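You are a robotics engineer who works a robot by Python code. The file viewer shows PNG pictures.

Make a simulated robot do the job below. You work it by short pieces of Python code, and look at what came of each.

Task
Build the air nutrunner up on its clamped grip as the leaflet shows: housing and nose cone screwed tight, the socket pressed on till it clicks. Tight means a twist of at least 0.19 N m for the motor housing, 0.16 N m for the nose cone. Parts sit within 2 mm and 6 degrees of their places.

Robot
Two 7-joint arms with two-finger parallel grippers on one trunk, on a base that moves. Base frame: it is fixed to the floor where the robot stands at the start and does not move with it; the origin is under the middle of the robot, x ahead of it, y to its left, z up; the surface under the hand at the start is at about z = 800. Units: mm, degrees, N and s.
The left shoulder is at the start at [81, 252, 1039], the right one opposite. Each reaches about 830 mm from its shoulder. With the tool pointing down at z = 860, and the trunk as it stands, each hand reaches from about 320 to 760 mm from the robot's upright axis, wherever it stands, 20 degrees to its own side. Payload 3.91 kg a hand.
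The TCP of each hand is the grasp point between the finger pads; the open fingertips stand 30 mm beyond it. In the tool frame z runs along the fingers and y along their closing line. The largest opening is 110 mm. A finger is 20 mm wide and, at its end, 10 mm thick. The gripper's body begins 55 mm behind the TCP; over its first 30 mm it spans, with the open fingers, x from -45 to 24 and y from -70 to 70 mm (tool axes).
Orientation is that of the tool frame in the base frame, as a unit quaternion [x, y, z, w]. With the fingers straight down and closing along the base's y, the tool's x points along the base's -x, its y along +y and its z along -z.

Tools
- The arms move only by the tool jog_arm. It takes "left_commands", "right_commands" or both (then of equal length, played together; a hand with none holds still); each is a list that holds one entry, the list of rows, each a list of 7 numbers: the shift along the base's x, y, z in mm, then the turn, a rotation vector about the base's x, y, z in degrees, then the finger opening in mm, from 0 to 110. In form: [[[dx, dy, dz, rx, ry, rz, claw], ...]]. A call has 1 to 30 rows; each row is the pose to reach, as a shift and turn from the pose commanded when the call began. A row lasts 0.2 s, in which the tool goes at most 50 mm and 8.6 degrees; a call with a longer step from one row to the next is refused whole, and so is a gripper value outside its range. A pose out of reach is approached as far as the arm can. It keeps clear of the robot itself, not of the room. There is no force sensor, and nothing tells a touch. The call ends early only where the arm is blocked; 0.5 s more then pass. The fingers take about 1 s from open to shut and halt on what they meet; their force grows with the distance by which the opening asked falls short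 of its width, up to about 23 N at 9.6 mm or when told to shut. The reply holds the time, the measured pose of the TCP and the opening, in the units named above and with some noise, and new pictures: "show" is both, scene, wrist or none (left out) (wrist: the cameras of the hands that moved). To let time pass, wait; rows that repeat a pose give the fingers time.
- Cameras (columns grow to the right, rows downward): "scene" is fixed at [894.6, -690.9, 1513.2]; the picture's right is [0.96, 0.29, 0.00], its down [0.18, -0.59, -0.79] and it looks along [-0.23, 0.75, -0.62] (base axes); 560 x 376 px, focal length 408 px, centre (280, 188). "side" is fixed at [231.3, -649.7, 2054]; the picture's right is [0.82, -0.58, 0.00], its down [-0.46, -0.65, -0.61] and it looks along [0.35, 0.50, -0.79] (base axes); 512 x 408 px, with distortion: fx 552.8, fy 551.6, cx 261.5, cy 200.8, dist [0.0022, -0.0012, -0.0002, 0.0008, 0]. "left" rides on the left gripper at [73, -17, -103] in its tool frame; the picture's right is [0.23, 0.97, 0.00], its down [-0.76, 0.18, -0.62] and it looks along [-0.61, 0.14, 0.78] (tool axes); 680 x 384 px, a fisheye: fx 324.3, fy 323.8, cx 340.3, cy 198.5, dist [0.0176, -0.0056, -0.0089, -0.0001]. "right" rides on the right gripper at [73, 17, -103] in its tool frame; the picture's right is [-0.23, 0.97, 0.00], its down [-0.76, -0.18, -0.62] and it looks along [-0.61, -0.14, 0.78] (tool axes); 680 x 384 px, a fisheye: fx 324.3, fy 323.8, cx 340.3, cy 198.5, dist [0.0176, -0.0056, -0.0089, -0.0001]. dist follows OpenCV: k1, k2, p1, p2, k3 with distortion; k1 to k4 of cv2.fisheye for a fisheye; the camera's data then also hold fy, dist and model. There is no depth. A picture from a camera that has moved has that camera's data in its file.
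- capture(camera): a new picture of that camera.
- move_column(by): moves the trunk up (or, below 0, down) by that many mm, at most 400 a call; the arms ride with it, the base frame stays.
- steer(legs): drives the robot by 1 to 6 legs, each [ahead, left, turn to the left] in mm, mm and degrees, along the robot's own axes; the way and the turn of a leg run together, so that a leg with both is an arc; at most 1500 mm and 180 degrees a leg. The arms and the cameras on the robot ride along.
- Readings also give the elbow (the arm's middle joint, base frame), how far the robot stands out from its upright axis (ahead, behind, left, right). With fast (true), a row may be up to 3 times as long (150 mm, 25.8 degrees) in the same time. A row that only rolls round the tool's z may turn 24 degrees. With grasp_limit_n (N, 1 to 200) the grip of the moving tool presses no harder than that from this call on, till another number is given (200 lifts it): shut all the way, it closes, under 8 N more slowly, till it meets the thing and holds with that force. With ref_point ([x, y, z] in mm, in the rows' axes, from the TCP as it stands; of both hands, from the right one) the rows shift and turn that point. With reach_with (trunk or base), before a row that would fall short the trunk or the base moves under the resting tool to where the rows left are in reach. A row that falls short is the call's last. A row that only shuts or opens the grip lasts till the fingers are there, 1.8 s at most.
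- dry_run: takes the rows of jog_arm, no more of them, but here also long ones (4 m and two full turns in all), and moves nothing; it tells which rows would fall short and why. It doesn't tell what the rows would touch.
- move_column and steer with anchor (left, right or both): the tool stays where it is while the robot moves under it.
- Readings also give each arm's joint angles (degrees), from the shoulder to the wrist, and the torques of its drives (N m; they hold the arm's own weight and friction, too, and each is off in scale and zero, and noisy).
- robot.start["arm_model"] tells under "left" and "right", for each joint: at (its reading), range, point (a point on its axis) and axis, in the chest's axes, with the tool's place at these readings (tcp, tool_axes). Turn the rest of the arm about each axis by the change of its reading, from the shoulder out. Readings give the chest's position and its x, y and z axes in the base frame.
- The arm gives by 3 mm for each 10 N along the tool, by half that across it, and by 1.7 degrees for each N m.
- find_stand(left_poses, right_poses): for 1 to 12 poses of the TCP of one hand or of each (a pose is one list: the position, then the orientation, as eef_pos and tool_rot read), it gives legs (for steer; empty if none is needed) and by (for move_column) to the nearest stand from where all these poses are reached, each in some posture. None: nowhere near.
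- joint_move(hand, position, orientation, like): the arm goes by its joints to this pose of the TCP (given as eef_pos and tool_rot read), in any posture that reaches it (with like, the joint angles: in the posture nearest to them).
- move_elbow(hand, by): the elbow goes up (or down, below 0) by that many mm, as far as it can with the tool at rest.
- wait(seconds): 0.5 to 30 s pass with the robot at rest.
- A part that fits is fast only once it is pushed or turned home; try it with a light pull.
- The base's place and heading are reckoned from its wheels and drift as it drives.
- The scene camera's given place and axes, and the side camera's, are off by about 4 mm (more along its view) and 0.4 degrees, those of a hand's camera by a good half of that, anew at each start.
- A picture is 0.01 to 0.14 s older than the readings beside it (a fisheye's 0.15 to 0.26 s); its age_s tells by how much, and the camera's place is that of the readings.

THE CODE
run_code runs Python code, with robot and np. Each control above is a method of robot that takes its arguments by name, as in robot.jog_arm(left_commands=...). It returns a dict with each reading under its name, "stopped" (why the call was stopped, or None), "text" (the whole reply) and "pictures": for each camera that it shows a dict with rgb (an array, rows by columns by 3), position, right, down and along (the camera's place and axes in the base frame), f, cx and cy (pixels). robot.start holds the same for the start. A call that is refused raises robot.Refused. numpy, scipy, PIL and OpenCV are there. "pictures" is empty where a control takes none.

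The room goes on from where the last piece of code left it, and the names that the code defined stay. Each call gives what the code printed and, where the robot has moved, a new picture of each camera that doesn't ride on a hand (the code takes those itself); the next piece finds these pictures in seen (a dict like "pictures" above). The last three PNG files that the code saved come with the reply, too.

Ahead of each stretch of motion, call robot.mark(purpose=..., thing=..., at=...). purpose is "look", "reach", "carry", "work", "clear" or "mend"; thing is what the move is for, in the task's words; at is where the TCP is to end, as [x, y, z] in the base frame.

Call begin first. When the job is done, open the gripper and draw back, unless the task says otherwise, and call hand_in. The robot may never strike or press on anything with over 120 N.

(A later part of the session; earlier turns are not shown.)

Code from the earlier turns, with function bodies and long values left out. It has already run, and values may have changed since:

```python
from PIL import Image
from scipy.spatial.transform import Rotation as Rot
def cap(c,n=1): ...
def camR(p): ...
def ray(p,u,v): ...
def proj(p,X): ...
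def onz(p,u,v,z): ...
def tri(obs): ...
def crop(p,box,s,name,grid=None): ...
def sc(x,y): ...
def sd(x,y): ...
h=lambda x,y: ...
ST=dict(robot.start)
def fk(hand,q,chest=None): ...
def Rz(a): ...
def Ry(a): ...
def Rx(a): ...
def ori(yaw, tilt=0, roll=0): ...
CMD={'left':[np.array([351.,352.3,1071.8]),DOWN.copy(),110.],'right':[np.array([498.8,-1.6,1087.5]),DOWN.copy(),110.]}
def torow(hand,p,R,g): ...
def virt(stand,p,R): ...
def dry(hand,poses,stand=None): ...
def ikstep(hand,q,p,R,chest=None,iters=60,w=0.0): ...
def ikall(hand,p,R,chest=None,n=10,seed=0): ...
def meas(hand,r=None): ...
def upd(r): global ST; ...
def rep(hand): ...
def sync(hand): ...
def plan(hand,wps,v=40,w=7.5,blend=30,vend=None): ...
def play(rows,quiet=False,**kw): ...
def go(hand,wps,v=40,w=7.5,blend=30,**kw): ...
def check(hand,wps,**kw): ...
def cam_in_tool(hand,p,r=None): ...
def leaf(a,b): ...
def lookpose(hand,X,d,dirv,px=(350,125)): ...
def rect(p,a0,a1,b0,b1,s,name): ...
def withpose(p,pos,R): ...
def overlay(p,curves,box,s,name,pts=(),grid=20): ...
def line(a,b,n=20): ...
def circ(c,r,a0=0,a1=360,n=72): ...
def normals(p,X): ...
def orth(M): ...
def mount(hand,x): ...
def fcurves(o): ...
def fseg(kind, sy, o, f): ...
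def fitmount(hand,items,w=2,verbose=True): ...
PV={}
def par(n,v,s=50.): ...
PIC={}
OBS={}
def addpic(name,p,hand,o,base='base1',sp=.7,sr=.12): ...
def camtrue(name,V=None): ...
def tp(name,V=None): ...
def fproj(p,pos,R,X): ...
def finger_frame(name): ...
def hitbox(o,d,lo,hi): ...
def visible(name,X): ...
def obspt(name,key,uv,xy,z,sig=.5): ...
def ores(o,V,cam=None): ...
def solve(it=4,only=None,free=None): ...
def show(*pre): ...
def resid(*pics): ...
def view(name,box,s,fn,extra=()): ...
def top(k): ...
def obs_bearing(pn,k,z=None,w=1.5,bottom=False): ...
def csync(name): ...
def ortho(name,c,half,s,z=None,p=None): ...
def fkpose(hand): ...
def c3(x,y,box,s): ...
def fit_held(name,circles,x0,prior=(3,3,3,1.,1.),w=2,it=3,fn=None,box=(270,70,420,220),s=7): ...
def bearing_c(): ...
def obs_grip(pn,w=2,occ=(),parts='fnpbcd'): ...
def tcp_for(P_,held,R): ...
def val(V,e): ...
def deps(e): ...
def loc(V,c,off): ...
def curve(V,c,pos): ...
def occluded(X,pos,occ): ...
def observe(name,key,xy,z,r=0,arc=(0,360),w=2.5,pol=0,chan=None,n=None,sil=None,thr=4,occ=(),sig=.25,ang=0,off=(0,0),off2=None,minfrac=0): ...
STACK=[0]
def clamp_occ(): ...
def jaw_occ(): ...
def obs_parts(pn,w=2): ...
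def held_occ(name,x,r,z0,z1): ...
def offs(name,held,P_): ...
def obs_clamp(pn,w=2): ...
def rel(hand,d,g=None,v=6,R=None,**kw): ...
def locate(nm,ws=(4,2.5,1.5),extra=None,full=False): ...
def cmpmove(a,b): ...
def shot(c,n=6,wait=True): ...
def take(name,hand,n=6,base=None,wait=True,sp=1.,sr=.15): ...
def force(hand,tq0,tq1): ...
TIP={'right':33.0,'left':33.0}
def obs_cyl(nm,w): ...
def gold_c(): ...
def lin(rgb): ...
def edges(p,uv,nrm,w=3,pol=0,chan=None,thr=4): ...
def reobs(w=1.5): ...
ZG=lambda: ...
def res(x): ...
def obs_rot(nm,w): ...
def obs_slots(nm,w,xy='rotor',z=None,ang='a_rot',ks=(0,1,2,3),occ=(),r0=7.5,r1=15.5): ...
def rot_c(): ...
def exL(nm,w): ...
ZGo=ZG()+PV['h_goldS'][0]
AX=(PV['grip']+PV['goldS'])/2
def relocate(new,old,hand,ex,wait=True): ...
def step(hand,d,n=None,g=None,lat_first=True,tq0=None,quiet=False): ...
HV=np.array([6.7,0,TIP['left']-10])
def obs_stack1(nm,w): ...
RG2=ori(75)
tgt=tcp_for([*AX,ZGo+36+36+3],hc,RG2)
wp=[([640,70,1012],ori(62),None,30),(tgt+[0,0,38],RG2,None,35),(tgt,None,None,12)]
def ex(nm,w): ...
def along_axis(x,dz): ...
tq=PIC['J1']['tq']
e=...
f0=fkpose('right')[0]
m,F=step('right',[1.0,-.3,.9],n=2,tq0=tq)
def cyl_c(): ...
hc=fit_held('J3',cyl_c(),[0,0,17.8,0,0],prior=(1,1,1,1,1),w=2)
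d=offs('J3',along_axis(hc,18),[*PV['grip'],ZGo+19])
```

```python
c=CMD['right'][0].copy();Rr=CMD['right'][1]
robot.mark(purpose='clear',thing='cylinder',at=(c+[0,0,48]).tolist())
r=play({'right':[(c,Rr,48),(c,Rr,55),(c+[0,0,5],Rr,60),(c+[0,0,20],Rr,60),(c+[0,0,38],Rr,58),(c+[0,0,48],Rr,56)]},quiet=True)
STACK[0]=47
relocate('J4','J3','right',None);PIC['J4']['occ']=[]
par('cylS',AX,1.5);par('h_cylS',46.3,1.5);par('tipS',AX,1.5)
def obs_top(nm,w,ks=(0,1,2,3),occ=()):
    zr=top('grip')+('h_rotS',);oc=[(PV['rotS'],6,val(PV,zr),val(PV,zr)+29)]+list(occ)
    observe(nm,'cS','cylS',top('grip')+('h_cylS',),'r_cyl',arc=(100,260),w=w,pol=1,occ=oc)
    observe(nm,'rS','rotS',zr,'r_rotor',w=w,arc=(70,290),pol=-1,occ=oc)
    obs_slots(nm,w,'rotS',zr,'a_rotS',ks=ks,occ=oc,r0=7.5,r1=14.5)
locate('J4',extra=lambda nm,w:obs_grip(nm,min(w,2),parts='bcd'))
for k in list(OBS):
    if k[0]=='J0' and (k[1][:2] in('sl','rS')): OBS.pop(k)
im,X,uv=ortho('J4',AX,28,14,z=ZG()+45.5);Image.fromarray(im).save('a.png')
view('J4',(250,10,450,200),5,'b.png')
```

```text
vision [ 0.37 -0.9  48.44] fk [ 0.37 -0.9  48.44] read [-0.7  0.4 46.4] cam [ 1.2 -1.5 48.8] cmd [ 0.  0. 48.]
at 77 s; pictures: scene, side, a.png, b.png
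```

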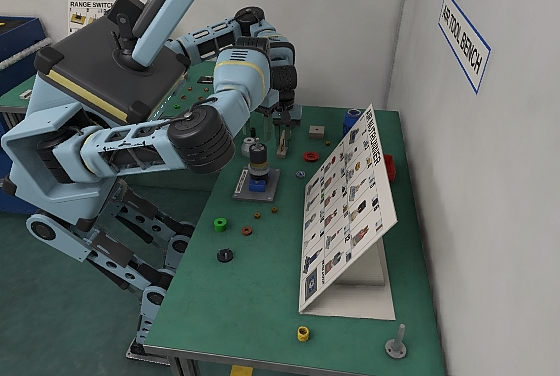

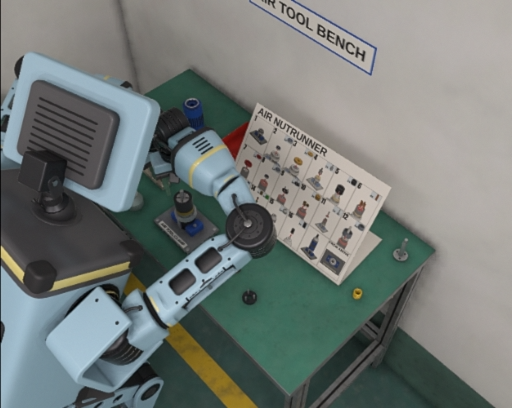

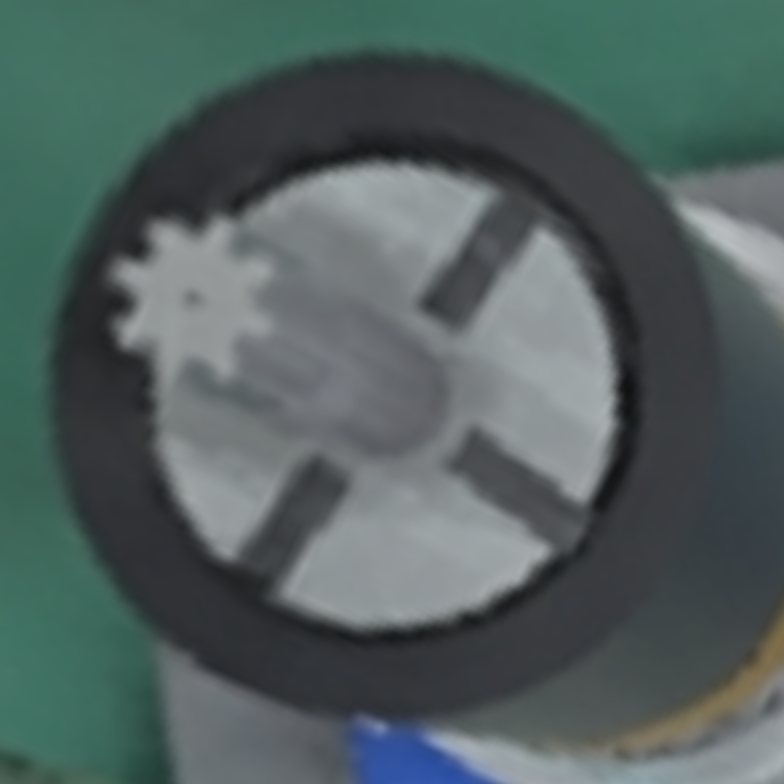

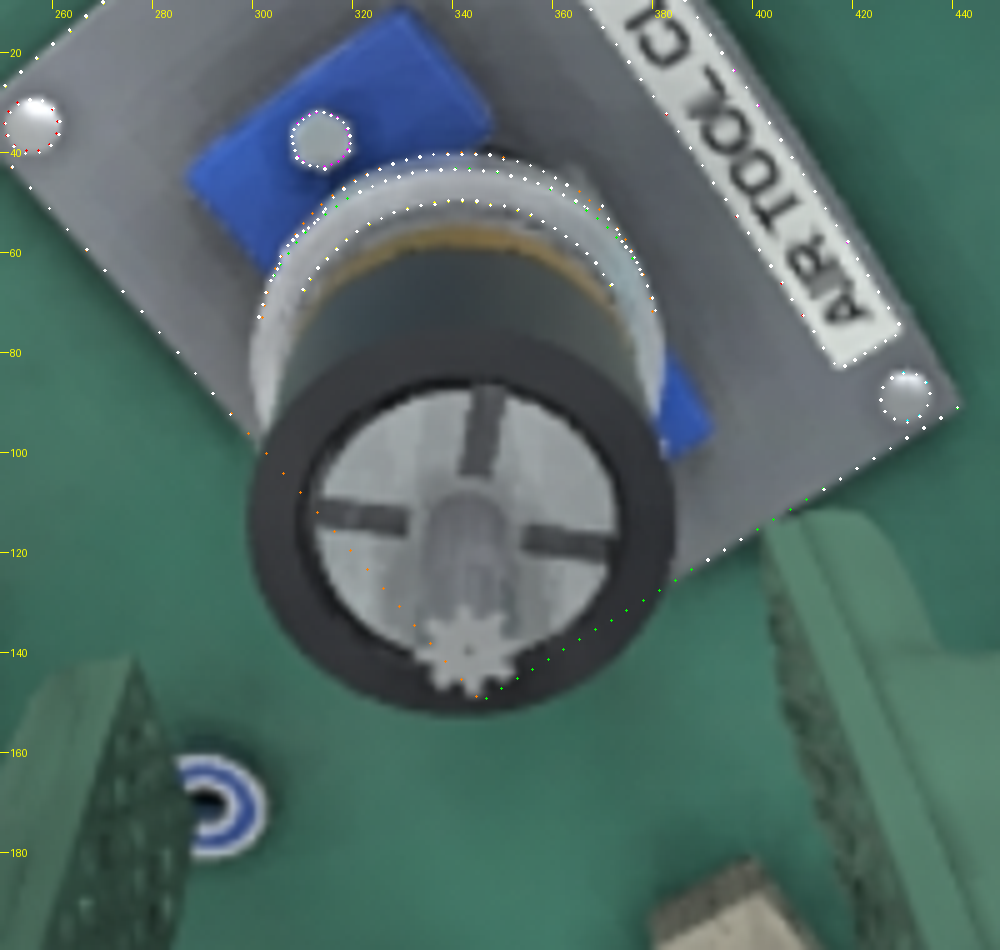

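```python
PV['a_rotS'][:]=-34
for w in (2.5,1.5,1.5): obs_top('J4',w);solve(2)
show('rotS','cylS','h_rotS','h_cylS','a_rotS','grip','w_slot','r_cyl','zt','h_grip');resid('J4')
par('h_pin',22,5);par('h_carrier',5,2);par('r_carrier',18,3);par('ri_car',5.5,1)
pins={'B1':[(852,428),(926,513),(803,550)],'B2':[(899,433),(951,508),(842,547)]}
for i in range(3):
    a=c3(*pins['B1'][i],(290,0),4);b=c3(*pins['B2'][i],(250,0),3)
    par(f'pin{i}',onz(tp('B1'),*a,820)[:2],10);obspt('B1',f'pin{i}',a,f'pin{i}',top('pin'),.4);obspt('B2',f'pin{i}',b,f'pin{i}',top('pin'),.4)
PV['carrier'][:]=np.mean([PV[f'pin{i}'] for i in range(3)],0)
def obs_car(nm,w):
    observe(nm,'carb','carrier','zt','r_carrier',arc=(-70,70),w=w,pol=1)
    observe(nm,'cart','carrier',top('carrier'),'r_carrier',arc=(100,260),w=w,chan=(-.5,1,0),occ=[(PV[f'pin{i}'],3,803,823) for i in range(3)])
for w in (4,3,2,1.5):
    for nm in ['B1','B2','R0','R1']: obs_car(nm,w)
    solve(2)
show('pin','h_pin','carrier','h_carrier','r_carrier')
for i in range(3): v=PV[f'pin{i}']-PV['carrier'];print(np.linalg.norm(v),np.degrees(np.arctan2(v[1],v[0])))
view('B2',(480,95,590,200),9,'a.png')
```

```text
zt [798.95] +- [1.99]
r_cyl [23.75] +- [0.05]
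grip [565.79, 183.72] +- [0.54, 0.54]
h_grip [80.93] +- [0.26]
w_slot [1.97] +- [0.02]
rotS [565.47, 184.3] +- [0.57, 0.61]
h_rotS [45.0] +- [0.78]
a_rotS [-35.78] +- [0.2]
cylS [565.64, 183.57] +- [0.59, 0.67]
h_cylS [47.12] +- [0.83]
('J4', 'lab1') 24 0.08 0.1; ('J4', 'lab2') 6 0.05 0.06; ('J4', 'lab3') 21 0.03 0.09; ('J4', 'plate0') 11 -0.23 0.22; ('J4', 'plate1') 15 0.05 0.12; ('J4', 'plate2') 12 -0.01 0.07; ('J4', 'bolt1') 13 -0.14 0.34; ('J4', 'bolt3') 12 -0.01 0.17; ('J4', 'hex1') 21 -0.06 0.23; ('J4', 'gb') 28 -0.08 0.2; ('J4', 'gc2') 41 0.15 0.55; ('J4', 'gc1') 28 -0.1 0.34; ('J4', 'cS') 47 -0.0 0.14; ('J4', 'rS') 32 0.05 0.37; ('J4', 'sl0a') 7 -0.03 0.24; ('J4', 'sl0b') 7 -0.08 0.2; ('J4', 'sl2a') 7 -0.13 0.2; ('J4', 'sl2b') 7 -0.04 0.2; ('J4', 'sl3a') 7 -0.03 0.23; ('J4', 'sl3b') 7 0.02 0.21; 
carrier [580.93, -97.73] +- [0.62, 0.62]
h_carrier [6.08] +- [0.18]
r_carrier [19.05] +- [0.07]
h_pin [21.73] +- [0.81]
pin0 [568.73, -99.61] +- [0.79, 0.79]
pin1 [585.11, -86.18] +- [0.86, 0.84]
pin2 [588.5, -107.46] +- [0.89, 0.78]
12.346027768857287 -171.2528686596867
12.286197963885796 70.09275588060257
12.329842603506568 -52.091935306162625
at 77 s; pictures: a.png
```

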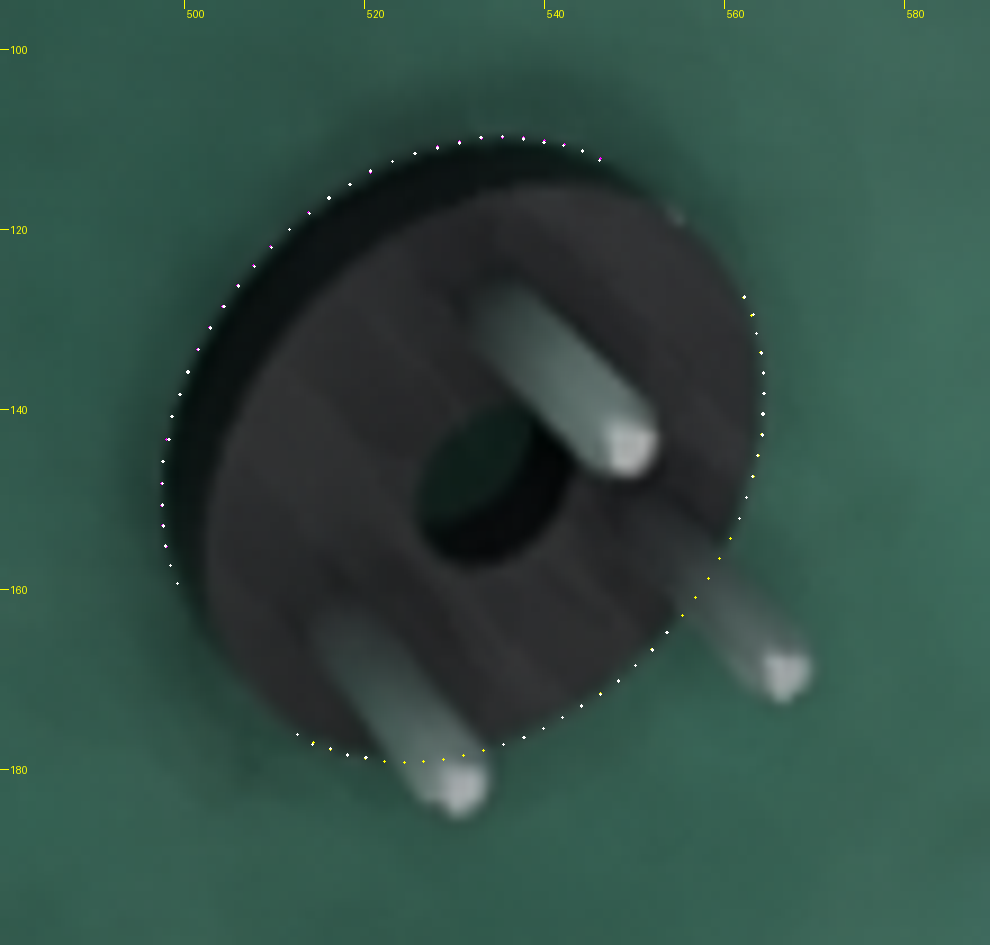

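```python
csync('J4');ZT=lambda: PV['zt'][0]+.9
tgt=np.r_[PV['carrier'],ZT()+TIP['right']+6]
robot.mark(purpose='reach',thing='planet carrier',at=(tgt-[0,0,5]).tolist())
r=go('right',[([572,90,992],ori(58),None,40),(tgt+[0,0,55],ori(25),54,45),(tgt,None,52,22)],blend=35,w=8.3)
take('K1','right')
locate('K1',ws=(6,4,2.5,1.5),extra=obs_car,full=True);resid('K1')
view('K1',(250,50,450,230),5,'a.png',[circ([*PV[f'pin{i}'],val(PV,top('pin'))],2) for i in range(3)])
d=offs('K1',np.array([0,0,TIP['right']]),[*PV['carrier'],ZT()])
```

```text
right t 80.2 pos [580.2 -96.5 836.6] meas-cmd [-0.73, 1.23, -0.9] drot [-0.46, 0.48, -0.29] open 52.3 q [124.0, 66.0, -94.0, 129.0, -92.0, 88.0, -131.0]
('K1', 'lab0') 6 0.05 0.06; ('K1', 'lab1') 4 0.08 0.13; ('K1', 'bolt0') 14 0.02 0.34; ('K1', 'browno') 4 0.13 0.14; ('K1', 'greeno') 49 0.03 0.11; ('K1', 'greenb') 24 0.04 0.17; ('K1', 'carb') 36 0.02 0.27; ('K1', 'cart') 31 0.14 0.36; 
target-held [1.17, -1.15, -5.76] tool [-0.61, -1.52, 5.77] tilt [-0.24, -0.32] tcp [579.9 -96.4 837.2]
at 81 s; pictures: scene, side, a.png
```

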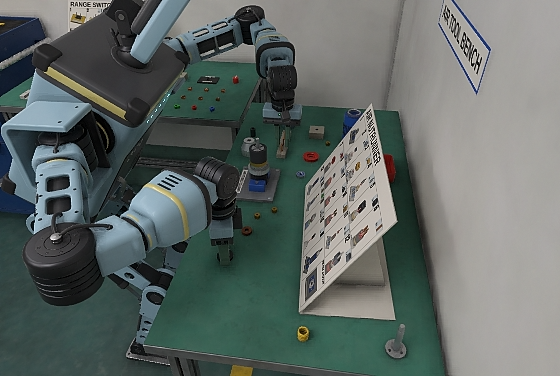

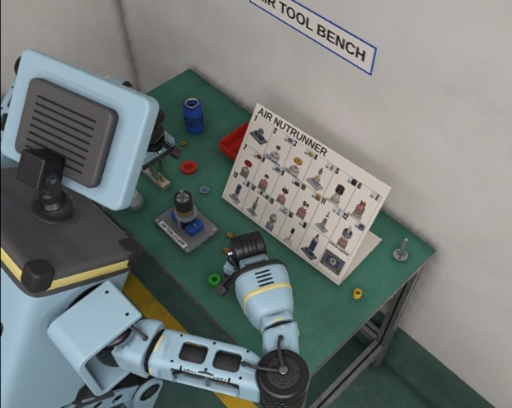

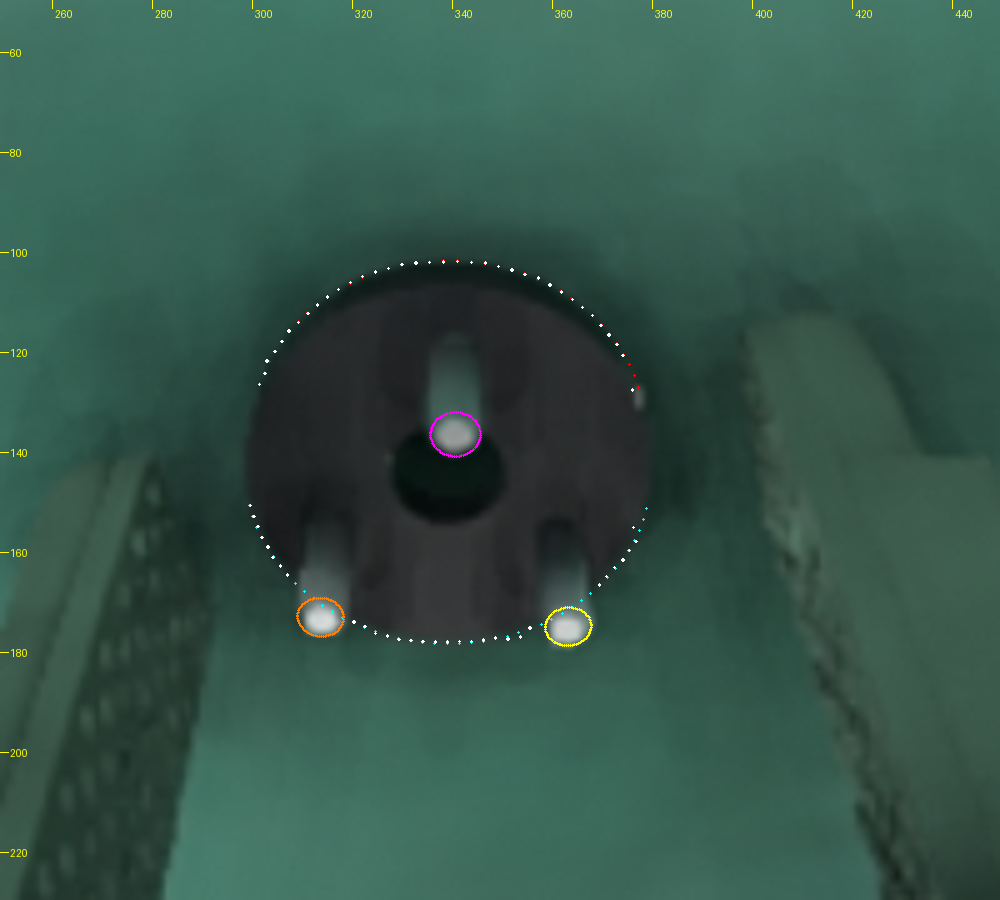

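```python
csync('K1');c=CMD['right'][0]+d+[0,0,.8];Rr=ori(25)
r=play({'right':[(c+[0,0,2],Rr,47),(c,Rr,43),(c,Rr,38),(c,Rr,33),(c,Rr,33)]})
WAIT=np.array([672,8,990.])
robot.mark(purpose='carry',thing='planet carrier',at=WAIT.tolist())
r=go('right',[(c+[0,0,60],None,None,30),(WAIT,ori(50),None,42)],blend=30)
take('K2','right')
def car_c(): return [(19.05,0,(100,260),dict()),(19.05,5.2,(-70,70),dict(pol=1))]
hk=fit_held('K2',car_c(),[0,0,27.5],prior=(3,3,3,.3,.3),w=4,fn='b.png')
held_occ('K2',hk,19,10,33)
locate('K2',ws=(6,4,2.5,1.5),extra=lambda nm,w:obs_grip(nm,min(w,2),parts='bcd'))
for w in (2,1.5): obs_top('K2',w);solve(2)
show('rotS','cylS','h_rotS','h_cylS','a_rotS','grip');resid('K2')
view('K2',(540,80,680,230),7,'a.png')
take('I2','left',wait=False);crop(PIC['I2'],(320,95,380,165),14,'c.png',10)
```

```text
right t 82.0 pos [580.9 -98.4 830.8] meas-cmd [-0.15, -0.82, -1.46] drot [-0.27, 0.17, 0.18] open 36.0 q [123.0, 66.0, -94.0, 129.0, -93.0, 87.0, -132.0]
right t 84.2 pos [672.2   8.7 989. ] meas-cmd [0.2, 0.7, -1.0] drot [-0.2, 0.16, 0.16] open 36.0 q [136.0, 40.0, -84.0, 100.0, -78.0, 103.0, -159.0]
held [-0.38, -0.13, 27.78, 0.11, -1.27] [(35, 0.0), (36, 0.0)]
grip [565.82, 183.65] +- [0.53, 0.53]
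rotS [565.21, 183.88] +- [0.53, 0.55]
h_rotS [45.8] +- [0.29]
a_rotS [-35.72] +- [0.17]
cylS [565.76, 183.87] +- [0.54, 0.56]
h_cylS [46.37] +- [0.29]
('K2', 'lab0') 6 0.1 0.1; ('K2', 'lab1') 30 0.07 0.09; ('K2', 'lab2') 6 -0.05 0.05; ('K2', 'lab3') 30 -0.02 0.05; ('K2', 'plate1') 30 -0.22 0.27; ('K2', 'plate2') 10 0.21 0.74; ('K2', 'bolt0') 11 0.16 0.27; ('K2', 'bolt1') 11 -0.02 0.28; ('K2', 'bolt2') 9 -0.01 0.17; ('K2', 'bolt3') 9 0.14 0.16; ('K2', 'hex1') 24 0.1 0.15; ('K2', 'gb') 21 0.07 0.16; ('K2', 'gc2') 31 -0.05 0.1; ('K2', 'gc1') 22 -0.1 0.19; ('K2', 'cS') 13 0.02 0.11; ('K2', 'rS') 22 -0.02 0.23; ('K2', 'sl0a') 7 -0.09 0.11; ('K2', 'sl0b') 7 -0.1 0.12; ('K2', 'sl1a') 7 0.04 0.08; ('K2', 'sl1b') 5 -0.01 0.05; ('K2', 'sl2a') 3 -0.02 0.1; ('K2', 'sl2b') 7 0.02 0.07; ('K2', 'sl3a') 7 0.09 0.11; ('K2', 'sl3b') 7 0.09 0.15;
at 85 s; pictures: scene, side, b.png, a.png, c.png
```

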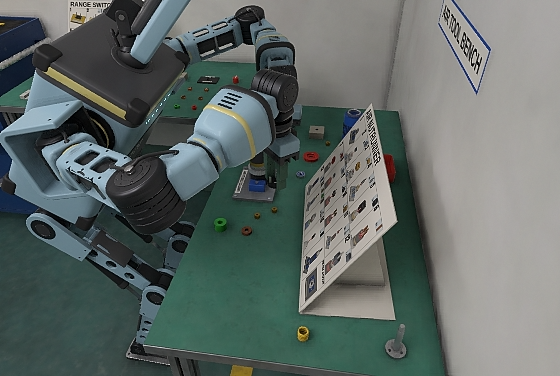

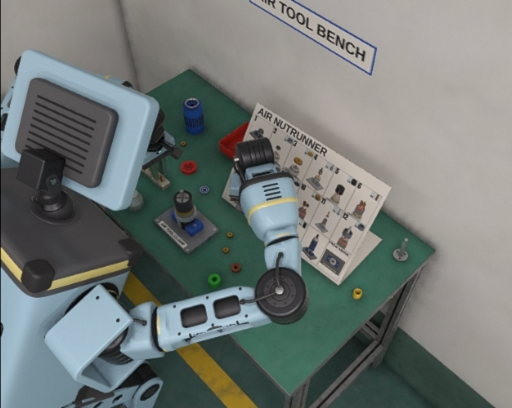

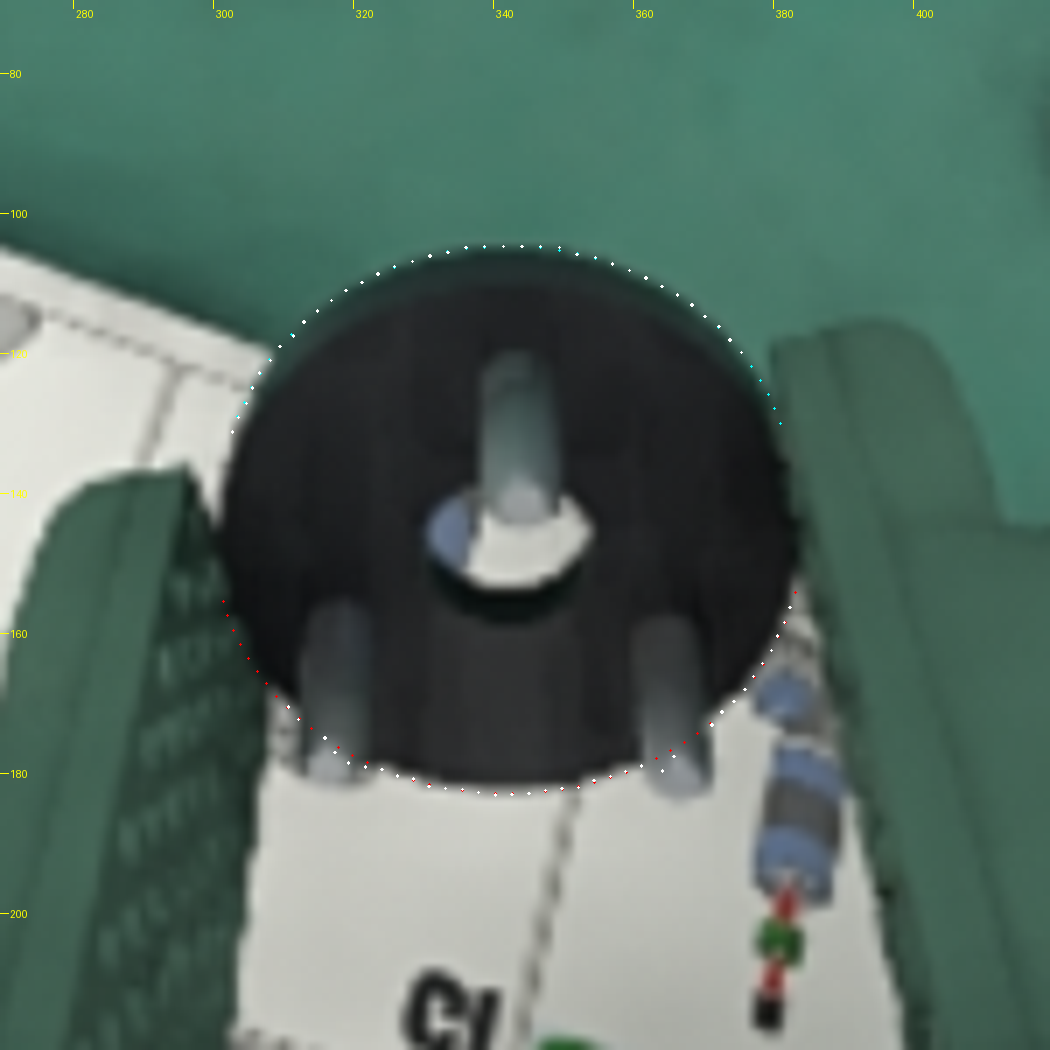

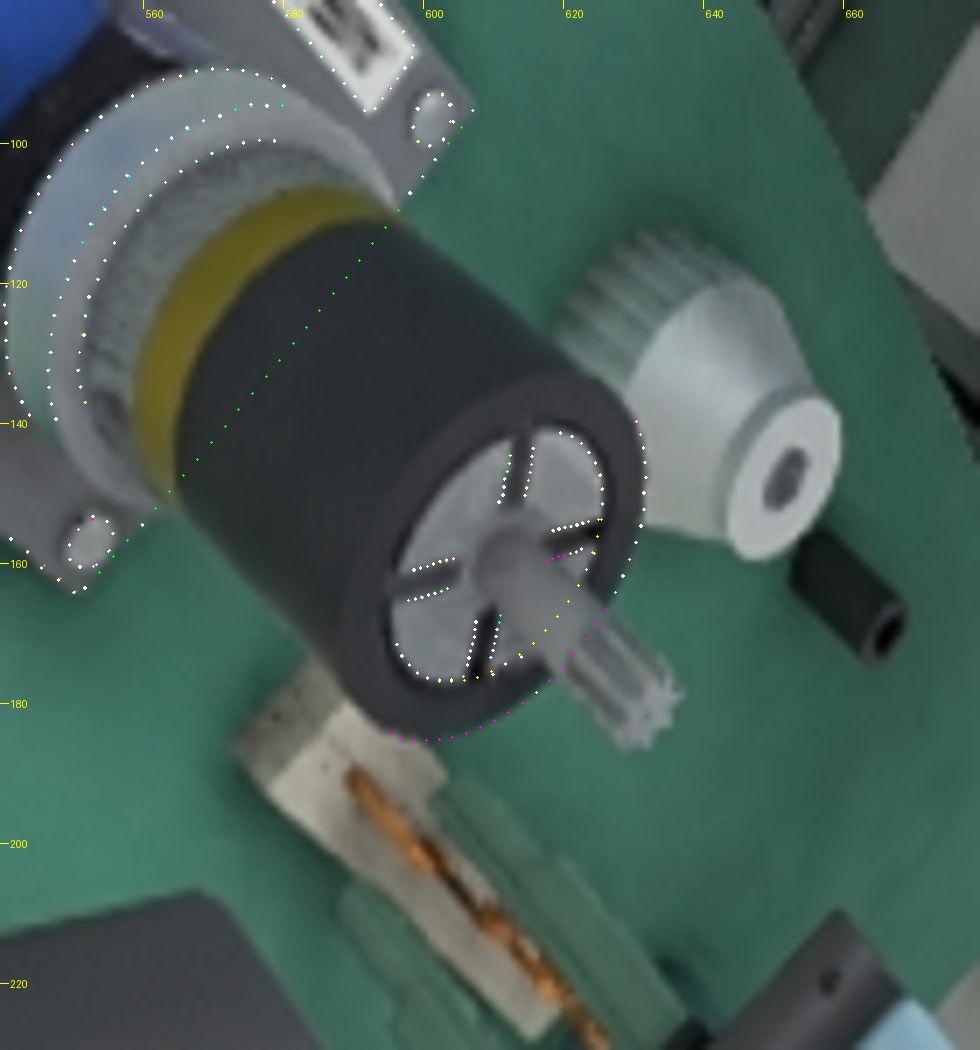

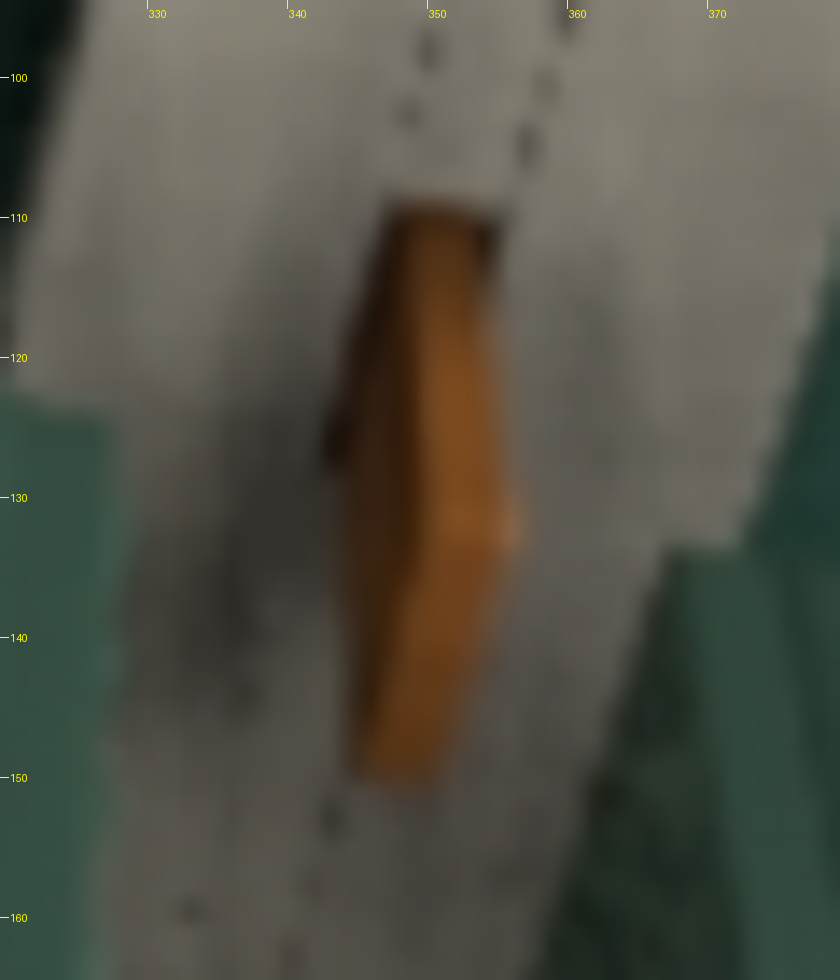

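```python
for k in list(OBS):
    if k[1]=='ptred': OBS.pop(k)
par('h_red',9.8,1.5);par('r_red',24,.5);par('ri_red',13.9,1)
obspt('I2','ptnose',(1084/2-.5,381/2-.5),'nose',top('nose'),1.);obspt('I2','ptpl3',(240/2-.5,370/2-.5),'pl3',top('pl1'),1.)
obspt('I2','ptv0',(350.4,141.2),'v0',top('vane'),.4)
solve(3,only=['I2'],free=['d_I2'])
def obs_red(nm,w):
    observe(nm,'redo','red',top('red'),'r_red',arc=(90,270),w=w,chan=(-1,.5,0));observe(nm,'redb','red','zt','r_red',arc=(-70,70),w=w,chan=(-1,1,0))
for w in (5,3,2,1.5):
    obs_parts('I2',w);obs_clamp('I2',w)
    for nm in ['I2','G1','R0','R1']: obs_red(nm,w)
    solve(2)
resid('I2');show('v0','h_vane','red','h_red','r_red','d_I2','m_l')
view('I2',(100,0,620,240),3,'a.png')
d=offs('I2',HV,[*PV['v0'],val(PV,top('vane'))])
t,T=finger_frame('I2');print(np.degrees(np.arctan2(-T[1,0],-T[0,0])))
q=tp('I2');zv=val(PV,top('vane'))
for uv in [(350,131.7),(356.5,132.7),(344.7,149.8),(350.6,150.8)]: print((onz(q,*uv,zv)-t)@T)
```

```text
('I2', 'ptnose') 2 0.42 0.49; ('I2', 'ptpl3') 2 0.26 0.35; ('I2', 'ptv0') 2 -0.1 0.12; ('I2', 'pl3h') 12 -0.03 0.1; ('I2', 'nt') 70 0.02 0.1; ('I2', 'redo') 53 0.01 0.16; ('I2', 'redb') 34 0.02 0.66; 
m_left [-0.86, -1.8, -0.09, -0.14, -0.0, -0.3] +- [0.53, 0.52, 1.97, 0.06, 0.07, 0.09]
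red [670.59, 361.4] +- [0.53, 0.53]
h_red [10.7] +- [0.32]
r_red [23.4] +- [0.11]
h_vane [39.58] +- [0.38]
v0 [577.98, 353.89] +- [0.51, 0.51]
d_I2 [2.04, -0.36, -0.96, -0.0, 0.07, 0.01] +- [0.74, 0.75, 0.44, 0.13, 0.1, 0.09]
target-held [-1.42, -0.38, -2.01] tool [0.13, 1.46, 2.01] tilt [-0.04, -0.33] tcp [578.4 361.  862.7]
99.09927585353344
[11.3  0.2 23.6]
[11.5  3.  23.6]
[ 2.   0.2 23.6]
[ 2.1  2.8 23.6]
at 85 s; pictures: a.png
```

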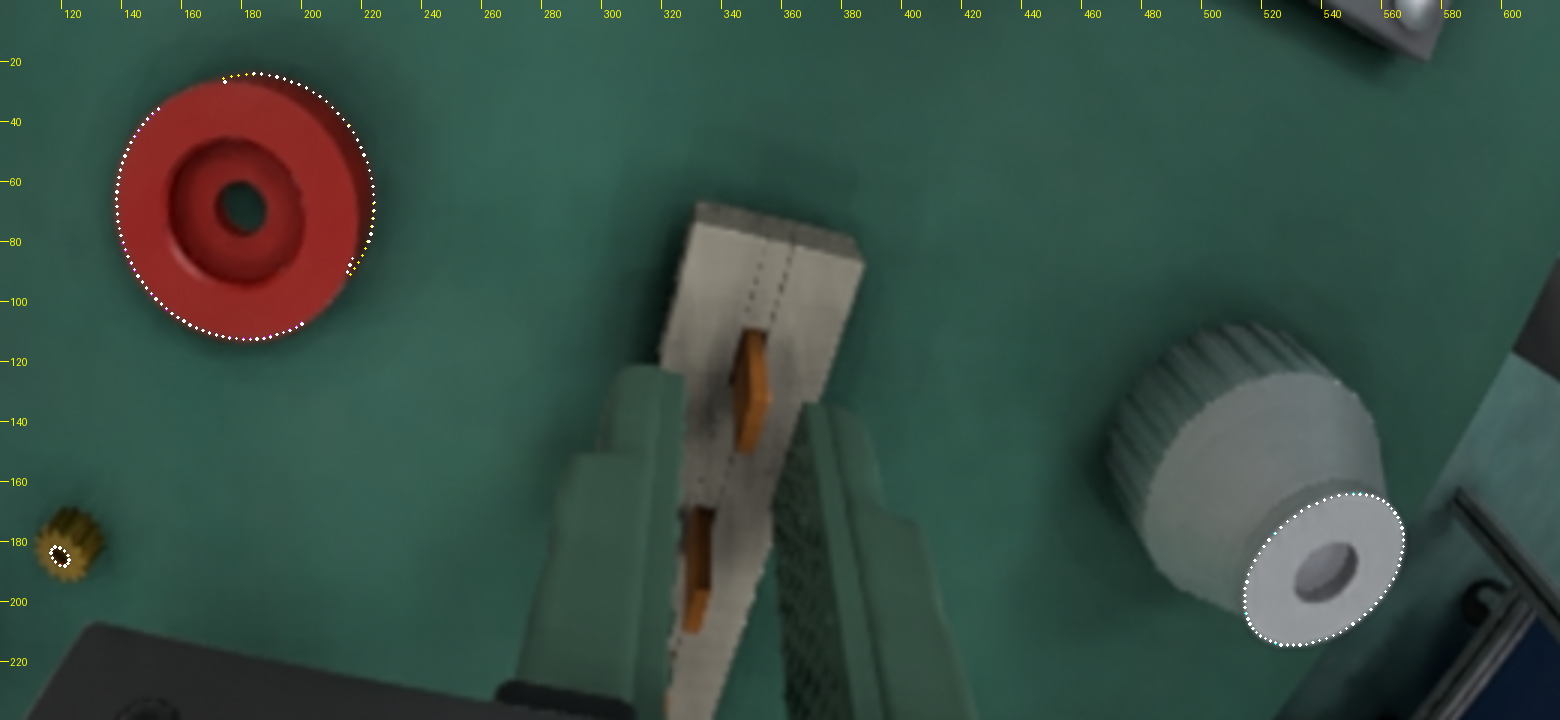

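```python
csync('I2');c=CMD['left'][0]+d*[.9,1,1];Rr=ori(99)
r=play({'left':[(c,Rr,12),(c,Rr,9),(c,Rr,6),(c,Rr,0)]},grasp_limit_n=10)
take('I3','left');print(ST['left_opening'],force('left',PIC['I2']['tq'],PIC['I3']['tq']))
crop(PIC['I3'],(300,80,400,180),10,'c.png',10)
```

```text
left t 85.8 pos [578.8 360.9 860.1] meas-cmd [1.72, 0.26, -0.58] drot [0.51, -0.28, -0.08] open 2.3 q [140.0, 38.0, -109.0, 111.0, -81.0, 78.0, -21.0]
2.0 [-0.3  0.9  1.1]
at 86 s; pictures: scene, side, c.png
```

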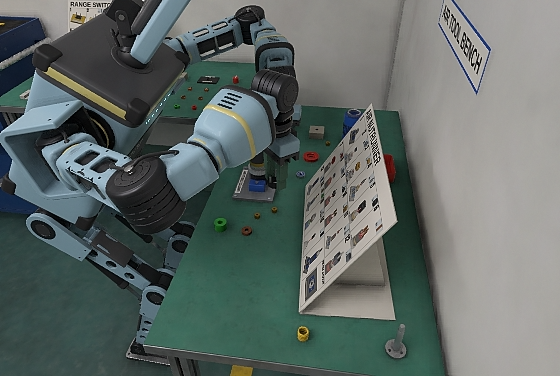

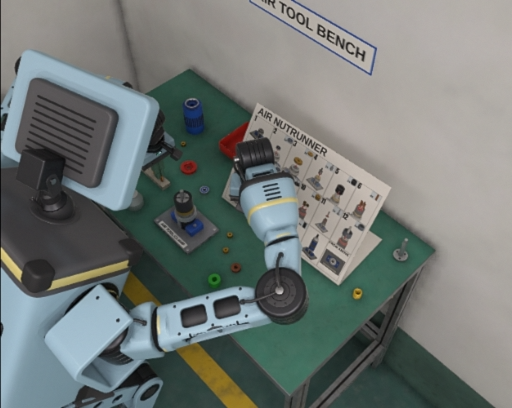

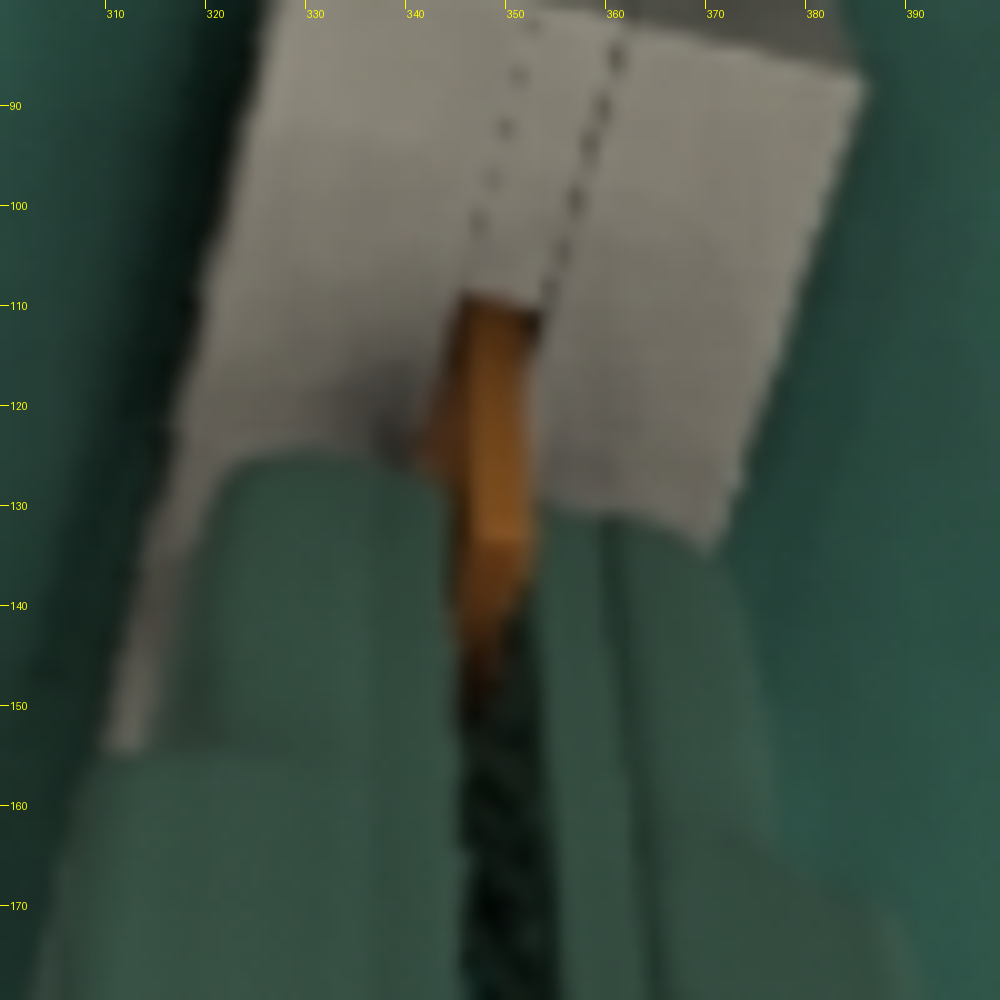

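```python
ZR=lambda: ZG()+PV['h_rotS'][0]
def slotpt(al,r=11.8): return np.r_[PV['rotS']+r*np.array([np.cos(np.radians(al)),np.sin(np.radians(al))]),ZR()]
HVB=np.array([6.7,0,57.])
al=PV['a_rotS'][0]+90
tgt=tcp_for(slotpt(al)+[0,0,7],HVB,ori(al))
robot.mark(purpose='carry',thing='vane 1',at=(tgt-[0,0,31]).tolist())
c=CMD['left'][0].copy()
wp=[(c+[0,0,20],None,None,9),(c+[0,0,100],ori(92),None,35),(tgt+[0,0,28],ori(al),None,42),(tgt,None,None,12)]
check('left',wp)
r=go('left',wp,blend=20,w=8.3)
take('V1','left');take('V1r','right',wait=False)
crop(PIC['V1'],(280,40,410,180),7,'a.png',20);crop(PIC['V1r'],(570,110,680,230),8,'b.png',20)
```

```text
12 rows; every row is in reach
left t 89.1 pos [574.7 199.  987.8] meas-cmd [-0.21, 0.36, -2.12] drot [0.26, -0.25, -0.08] open 2.4 q [147.0, 15.0, -94.0, 98.0, -67.0, 89.0, -53.0]
at 90 s; pictures: scene, side, a.png, b.png
```

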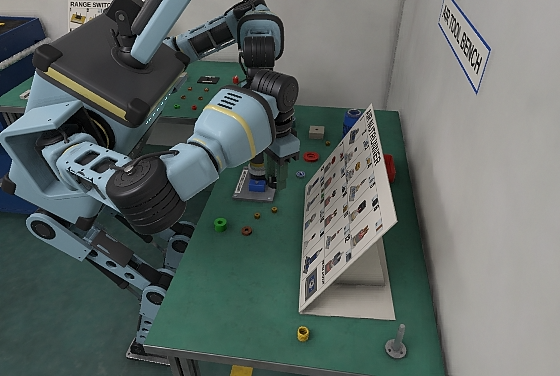

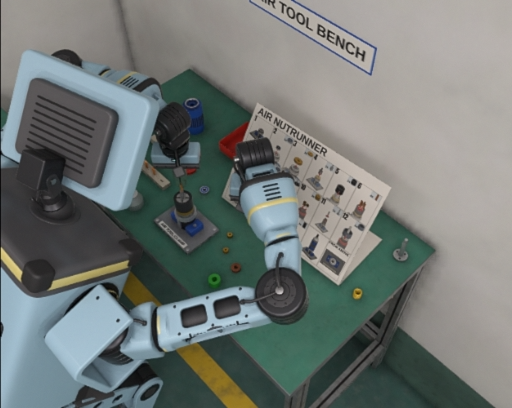

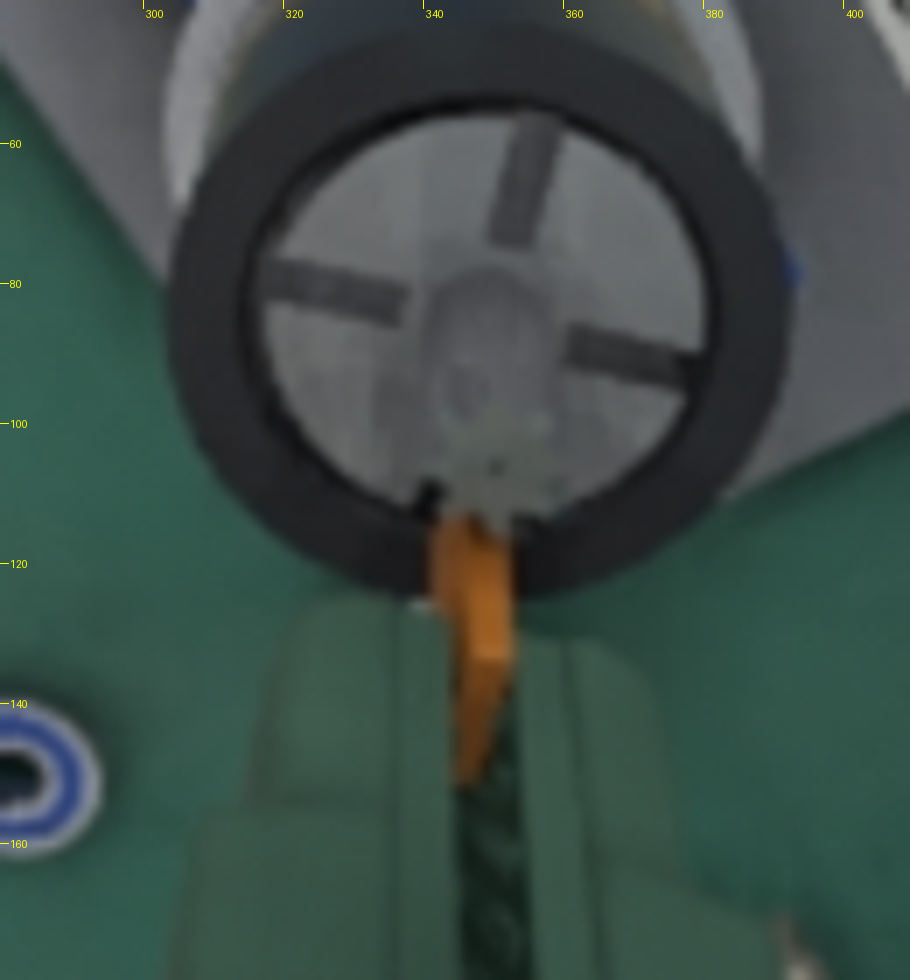

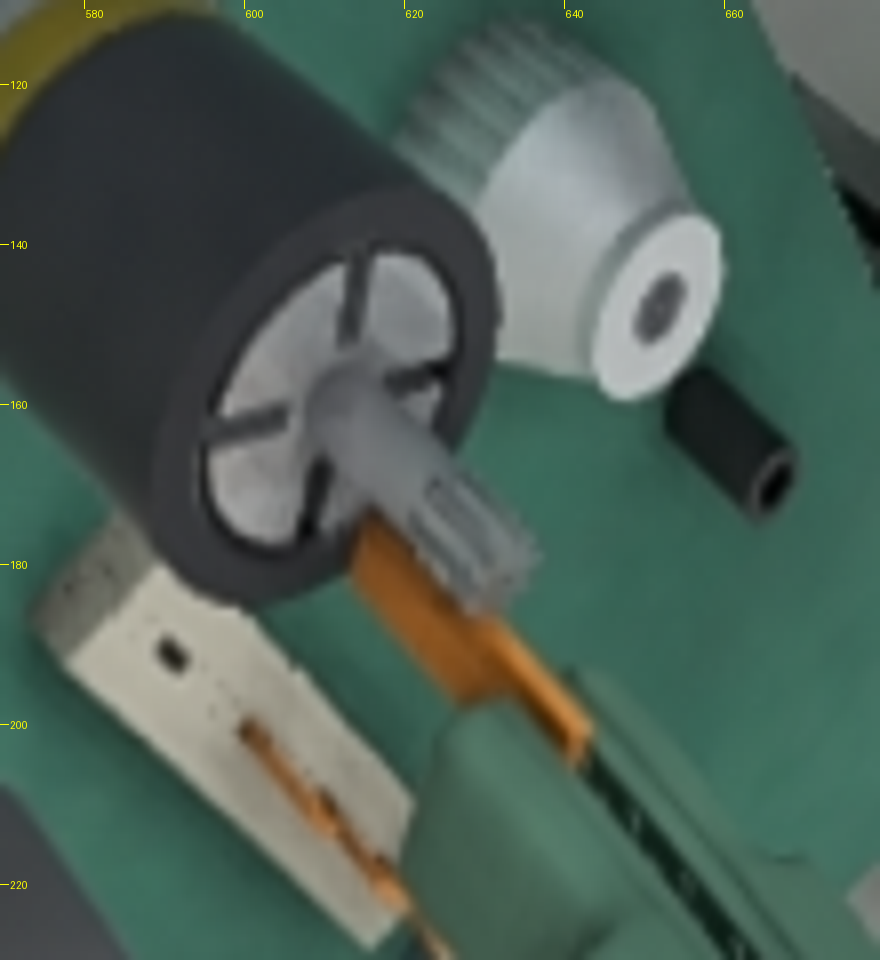

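```python
def exV(nm,w,ks=(0,1,2,3)):
    obs_grip(nm,min(w,2),parts='cd');obs_top(nm,w,ks=ks)
def vane_occ(nm,src):
    t,T=finger_frame(src);c=t+T@[6.7,0,40];f=t+T@[0,0,0]
    PIC[nm]['occ']=[(c[:2],6,t[2]-58,t[2]-20)]+([(f[:2],17,t[2]-32,t[2]+50)] if nm!=src else [])
vane_occ('V1','V1');locate('V1',ws=(6,4,2.5,1.5),extra=lambda nm,w:obs_grip(nm,min(w,2),parts='cd') if w>3 else exV(nm,w))
PV['d_V1r'][:]=PV['d_K2'];vane_occ('V1r','V1');locate('V1r',extra=exV,full=True);resid('V1')
show('rotS','cylS','h_rotS','h_cylS','a_rotS','grip','d_V')
VW,VT,VL=9.3,2.8,35.0
def vane_pts(x,P_):
    return np.array([x[0],x[1],x[2]])+Rot.from_rotvec(np.radians([x[3],x[4],0])).apply(np.array(P_,float))
def vane_curves(x,t,T):
    cs=[]
    for sx in(1,-1):
        for sy in (1,-1): cs.append(line((sx*VW/2,sy*VT/2,0),(sx*VW/2,sy*VT/2,VL),18))
    for z in (0,VL):
        cs.append(np.vstack([line((VW/2,sy*VT/2,z),(-VW/2,sy*VT/2,z),6) for sy in(1,-1)]))
    return [t+vane_pts(x,c)@T.T for c in cs]
def slot_curve(al):
    u=np.array([np.cos(np.radians(al)),np.sin(np.radians(al)),0]);v=np.array([-u[1],u[0],0]);o=np.r_[PV['rotS'],ZR()];w=PV['w_slot'][0]
    return np.vstack([line(o+u*6.3+v*s*w,o+u*16.5+v*s*w,8) for s in(1,-1)])
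xv=np.array([6.7,0,21.6,0,0])
t,T=finger_frame('V1')
overlay(tp('V1'),vane_curves(xv,t,T)+[slot_curve(al)],(320,85,380,165),12,'a.png');overlay(tp('V1r'),vane_curves(xv,t,T)+[slot_curve(al)],(595,150,665,220),14,'b.png')
```

```text
('V1', 'lab1') 19 0.01 0.09; ('V1', 'lab2') 6 0.08 0.09; ('V1', 'lab3') 17 0.02 0.06; ('V1', 'plate1') 15 0.06 0.14; ('V1', 'plate2') 15 0.12 0.16; ('V1', 'bolt3') 12 0.11 0.24; ('V1', 'hex1') 19 -0.03 0.17; ('V1', 'gc2') 38 0.29 0.61; ('V1', 'gc1') 18 -0.5 0.58; ('V1', 'cS') 32 -0.07 0.19; ('V1', 'rS') 31 -0.02 0.18; ('V1', 'sl0a') 7 -0.04 0.12; ('V1', 'sl0b') 7 -0.05 0.12; ('V1', 'sl2a') 7 -0.12 0.19; ('V1', 'sl2b') 7 -0.05 0.13; ('V1', 'sl3a') 7 0.0 0.11; ('V1', 'sl3b') 7 0.07 0.09; 
grip [564.55, 183.36] +- [0.38, 0.38]
rotS [563.9, 183.5] +- [0.38, 0.4]
h_rotS [45.8] +- [0.25]
a_rotS [-35.61] +- [0.13]
cylS [564.45, 183.48] +- [0.38, 0.41]
h_cylS [46.35] +- [0.25]
d_V1 [1.03, -0.49, 1.12, 0.24, 0.05, 0.02] +- [0.51, 0.52, 0.41, 0.08, 0.08, 0.08]
d_V1r [-0.01, 0.26, -0.5, 0.05, -0.03, -0.02] +- [0.34, 0.37, 0.37, 0.06, 0.06, 0.07]
at 90 s; pictures: a.png, b.png
```

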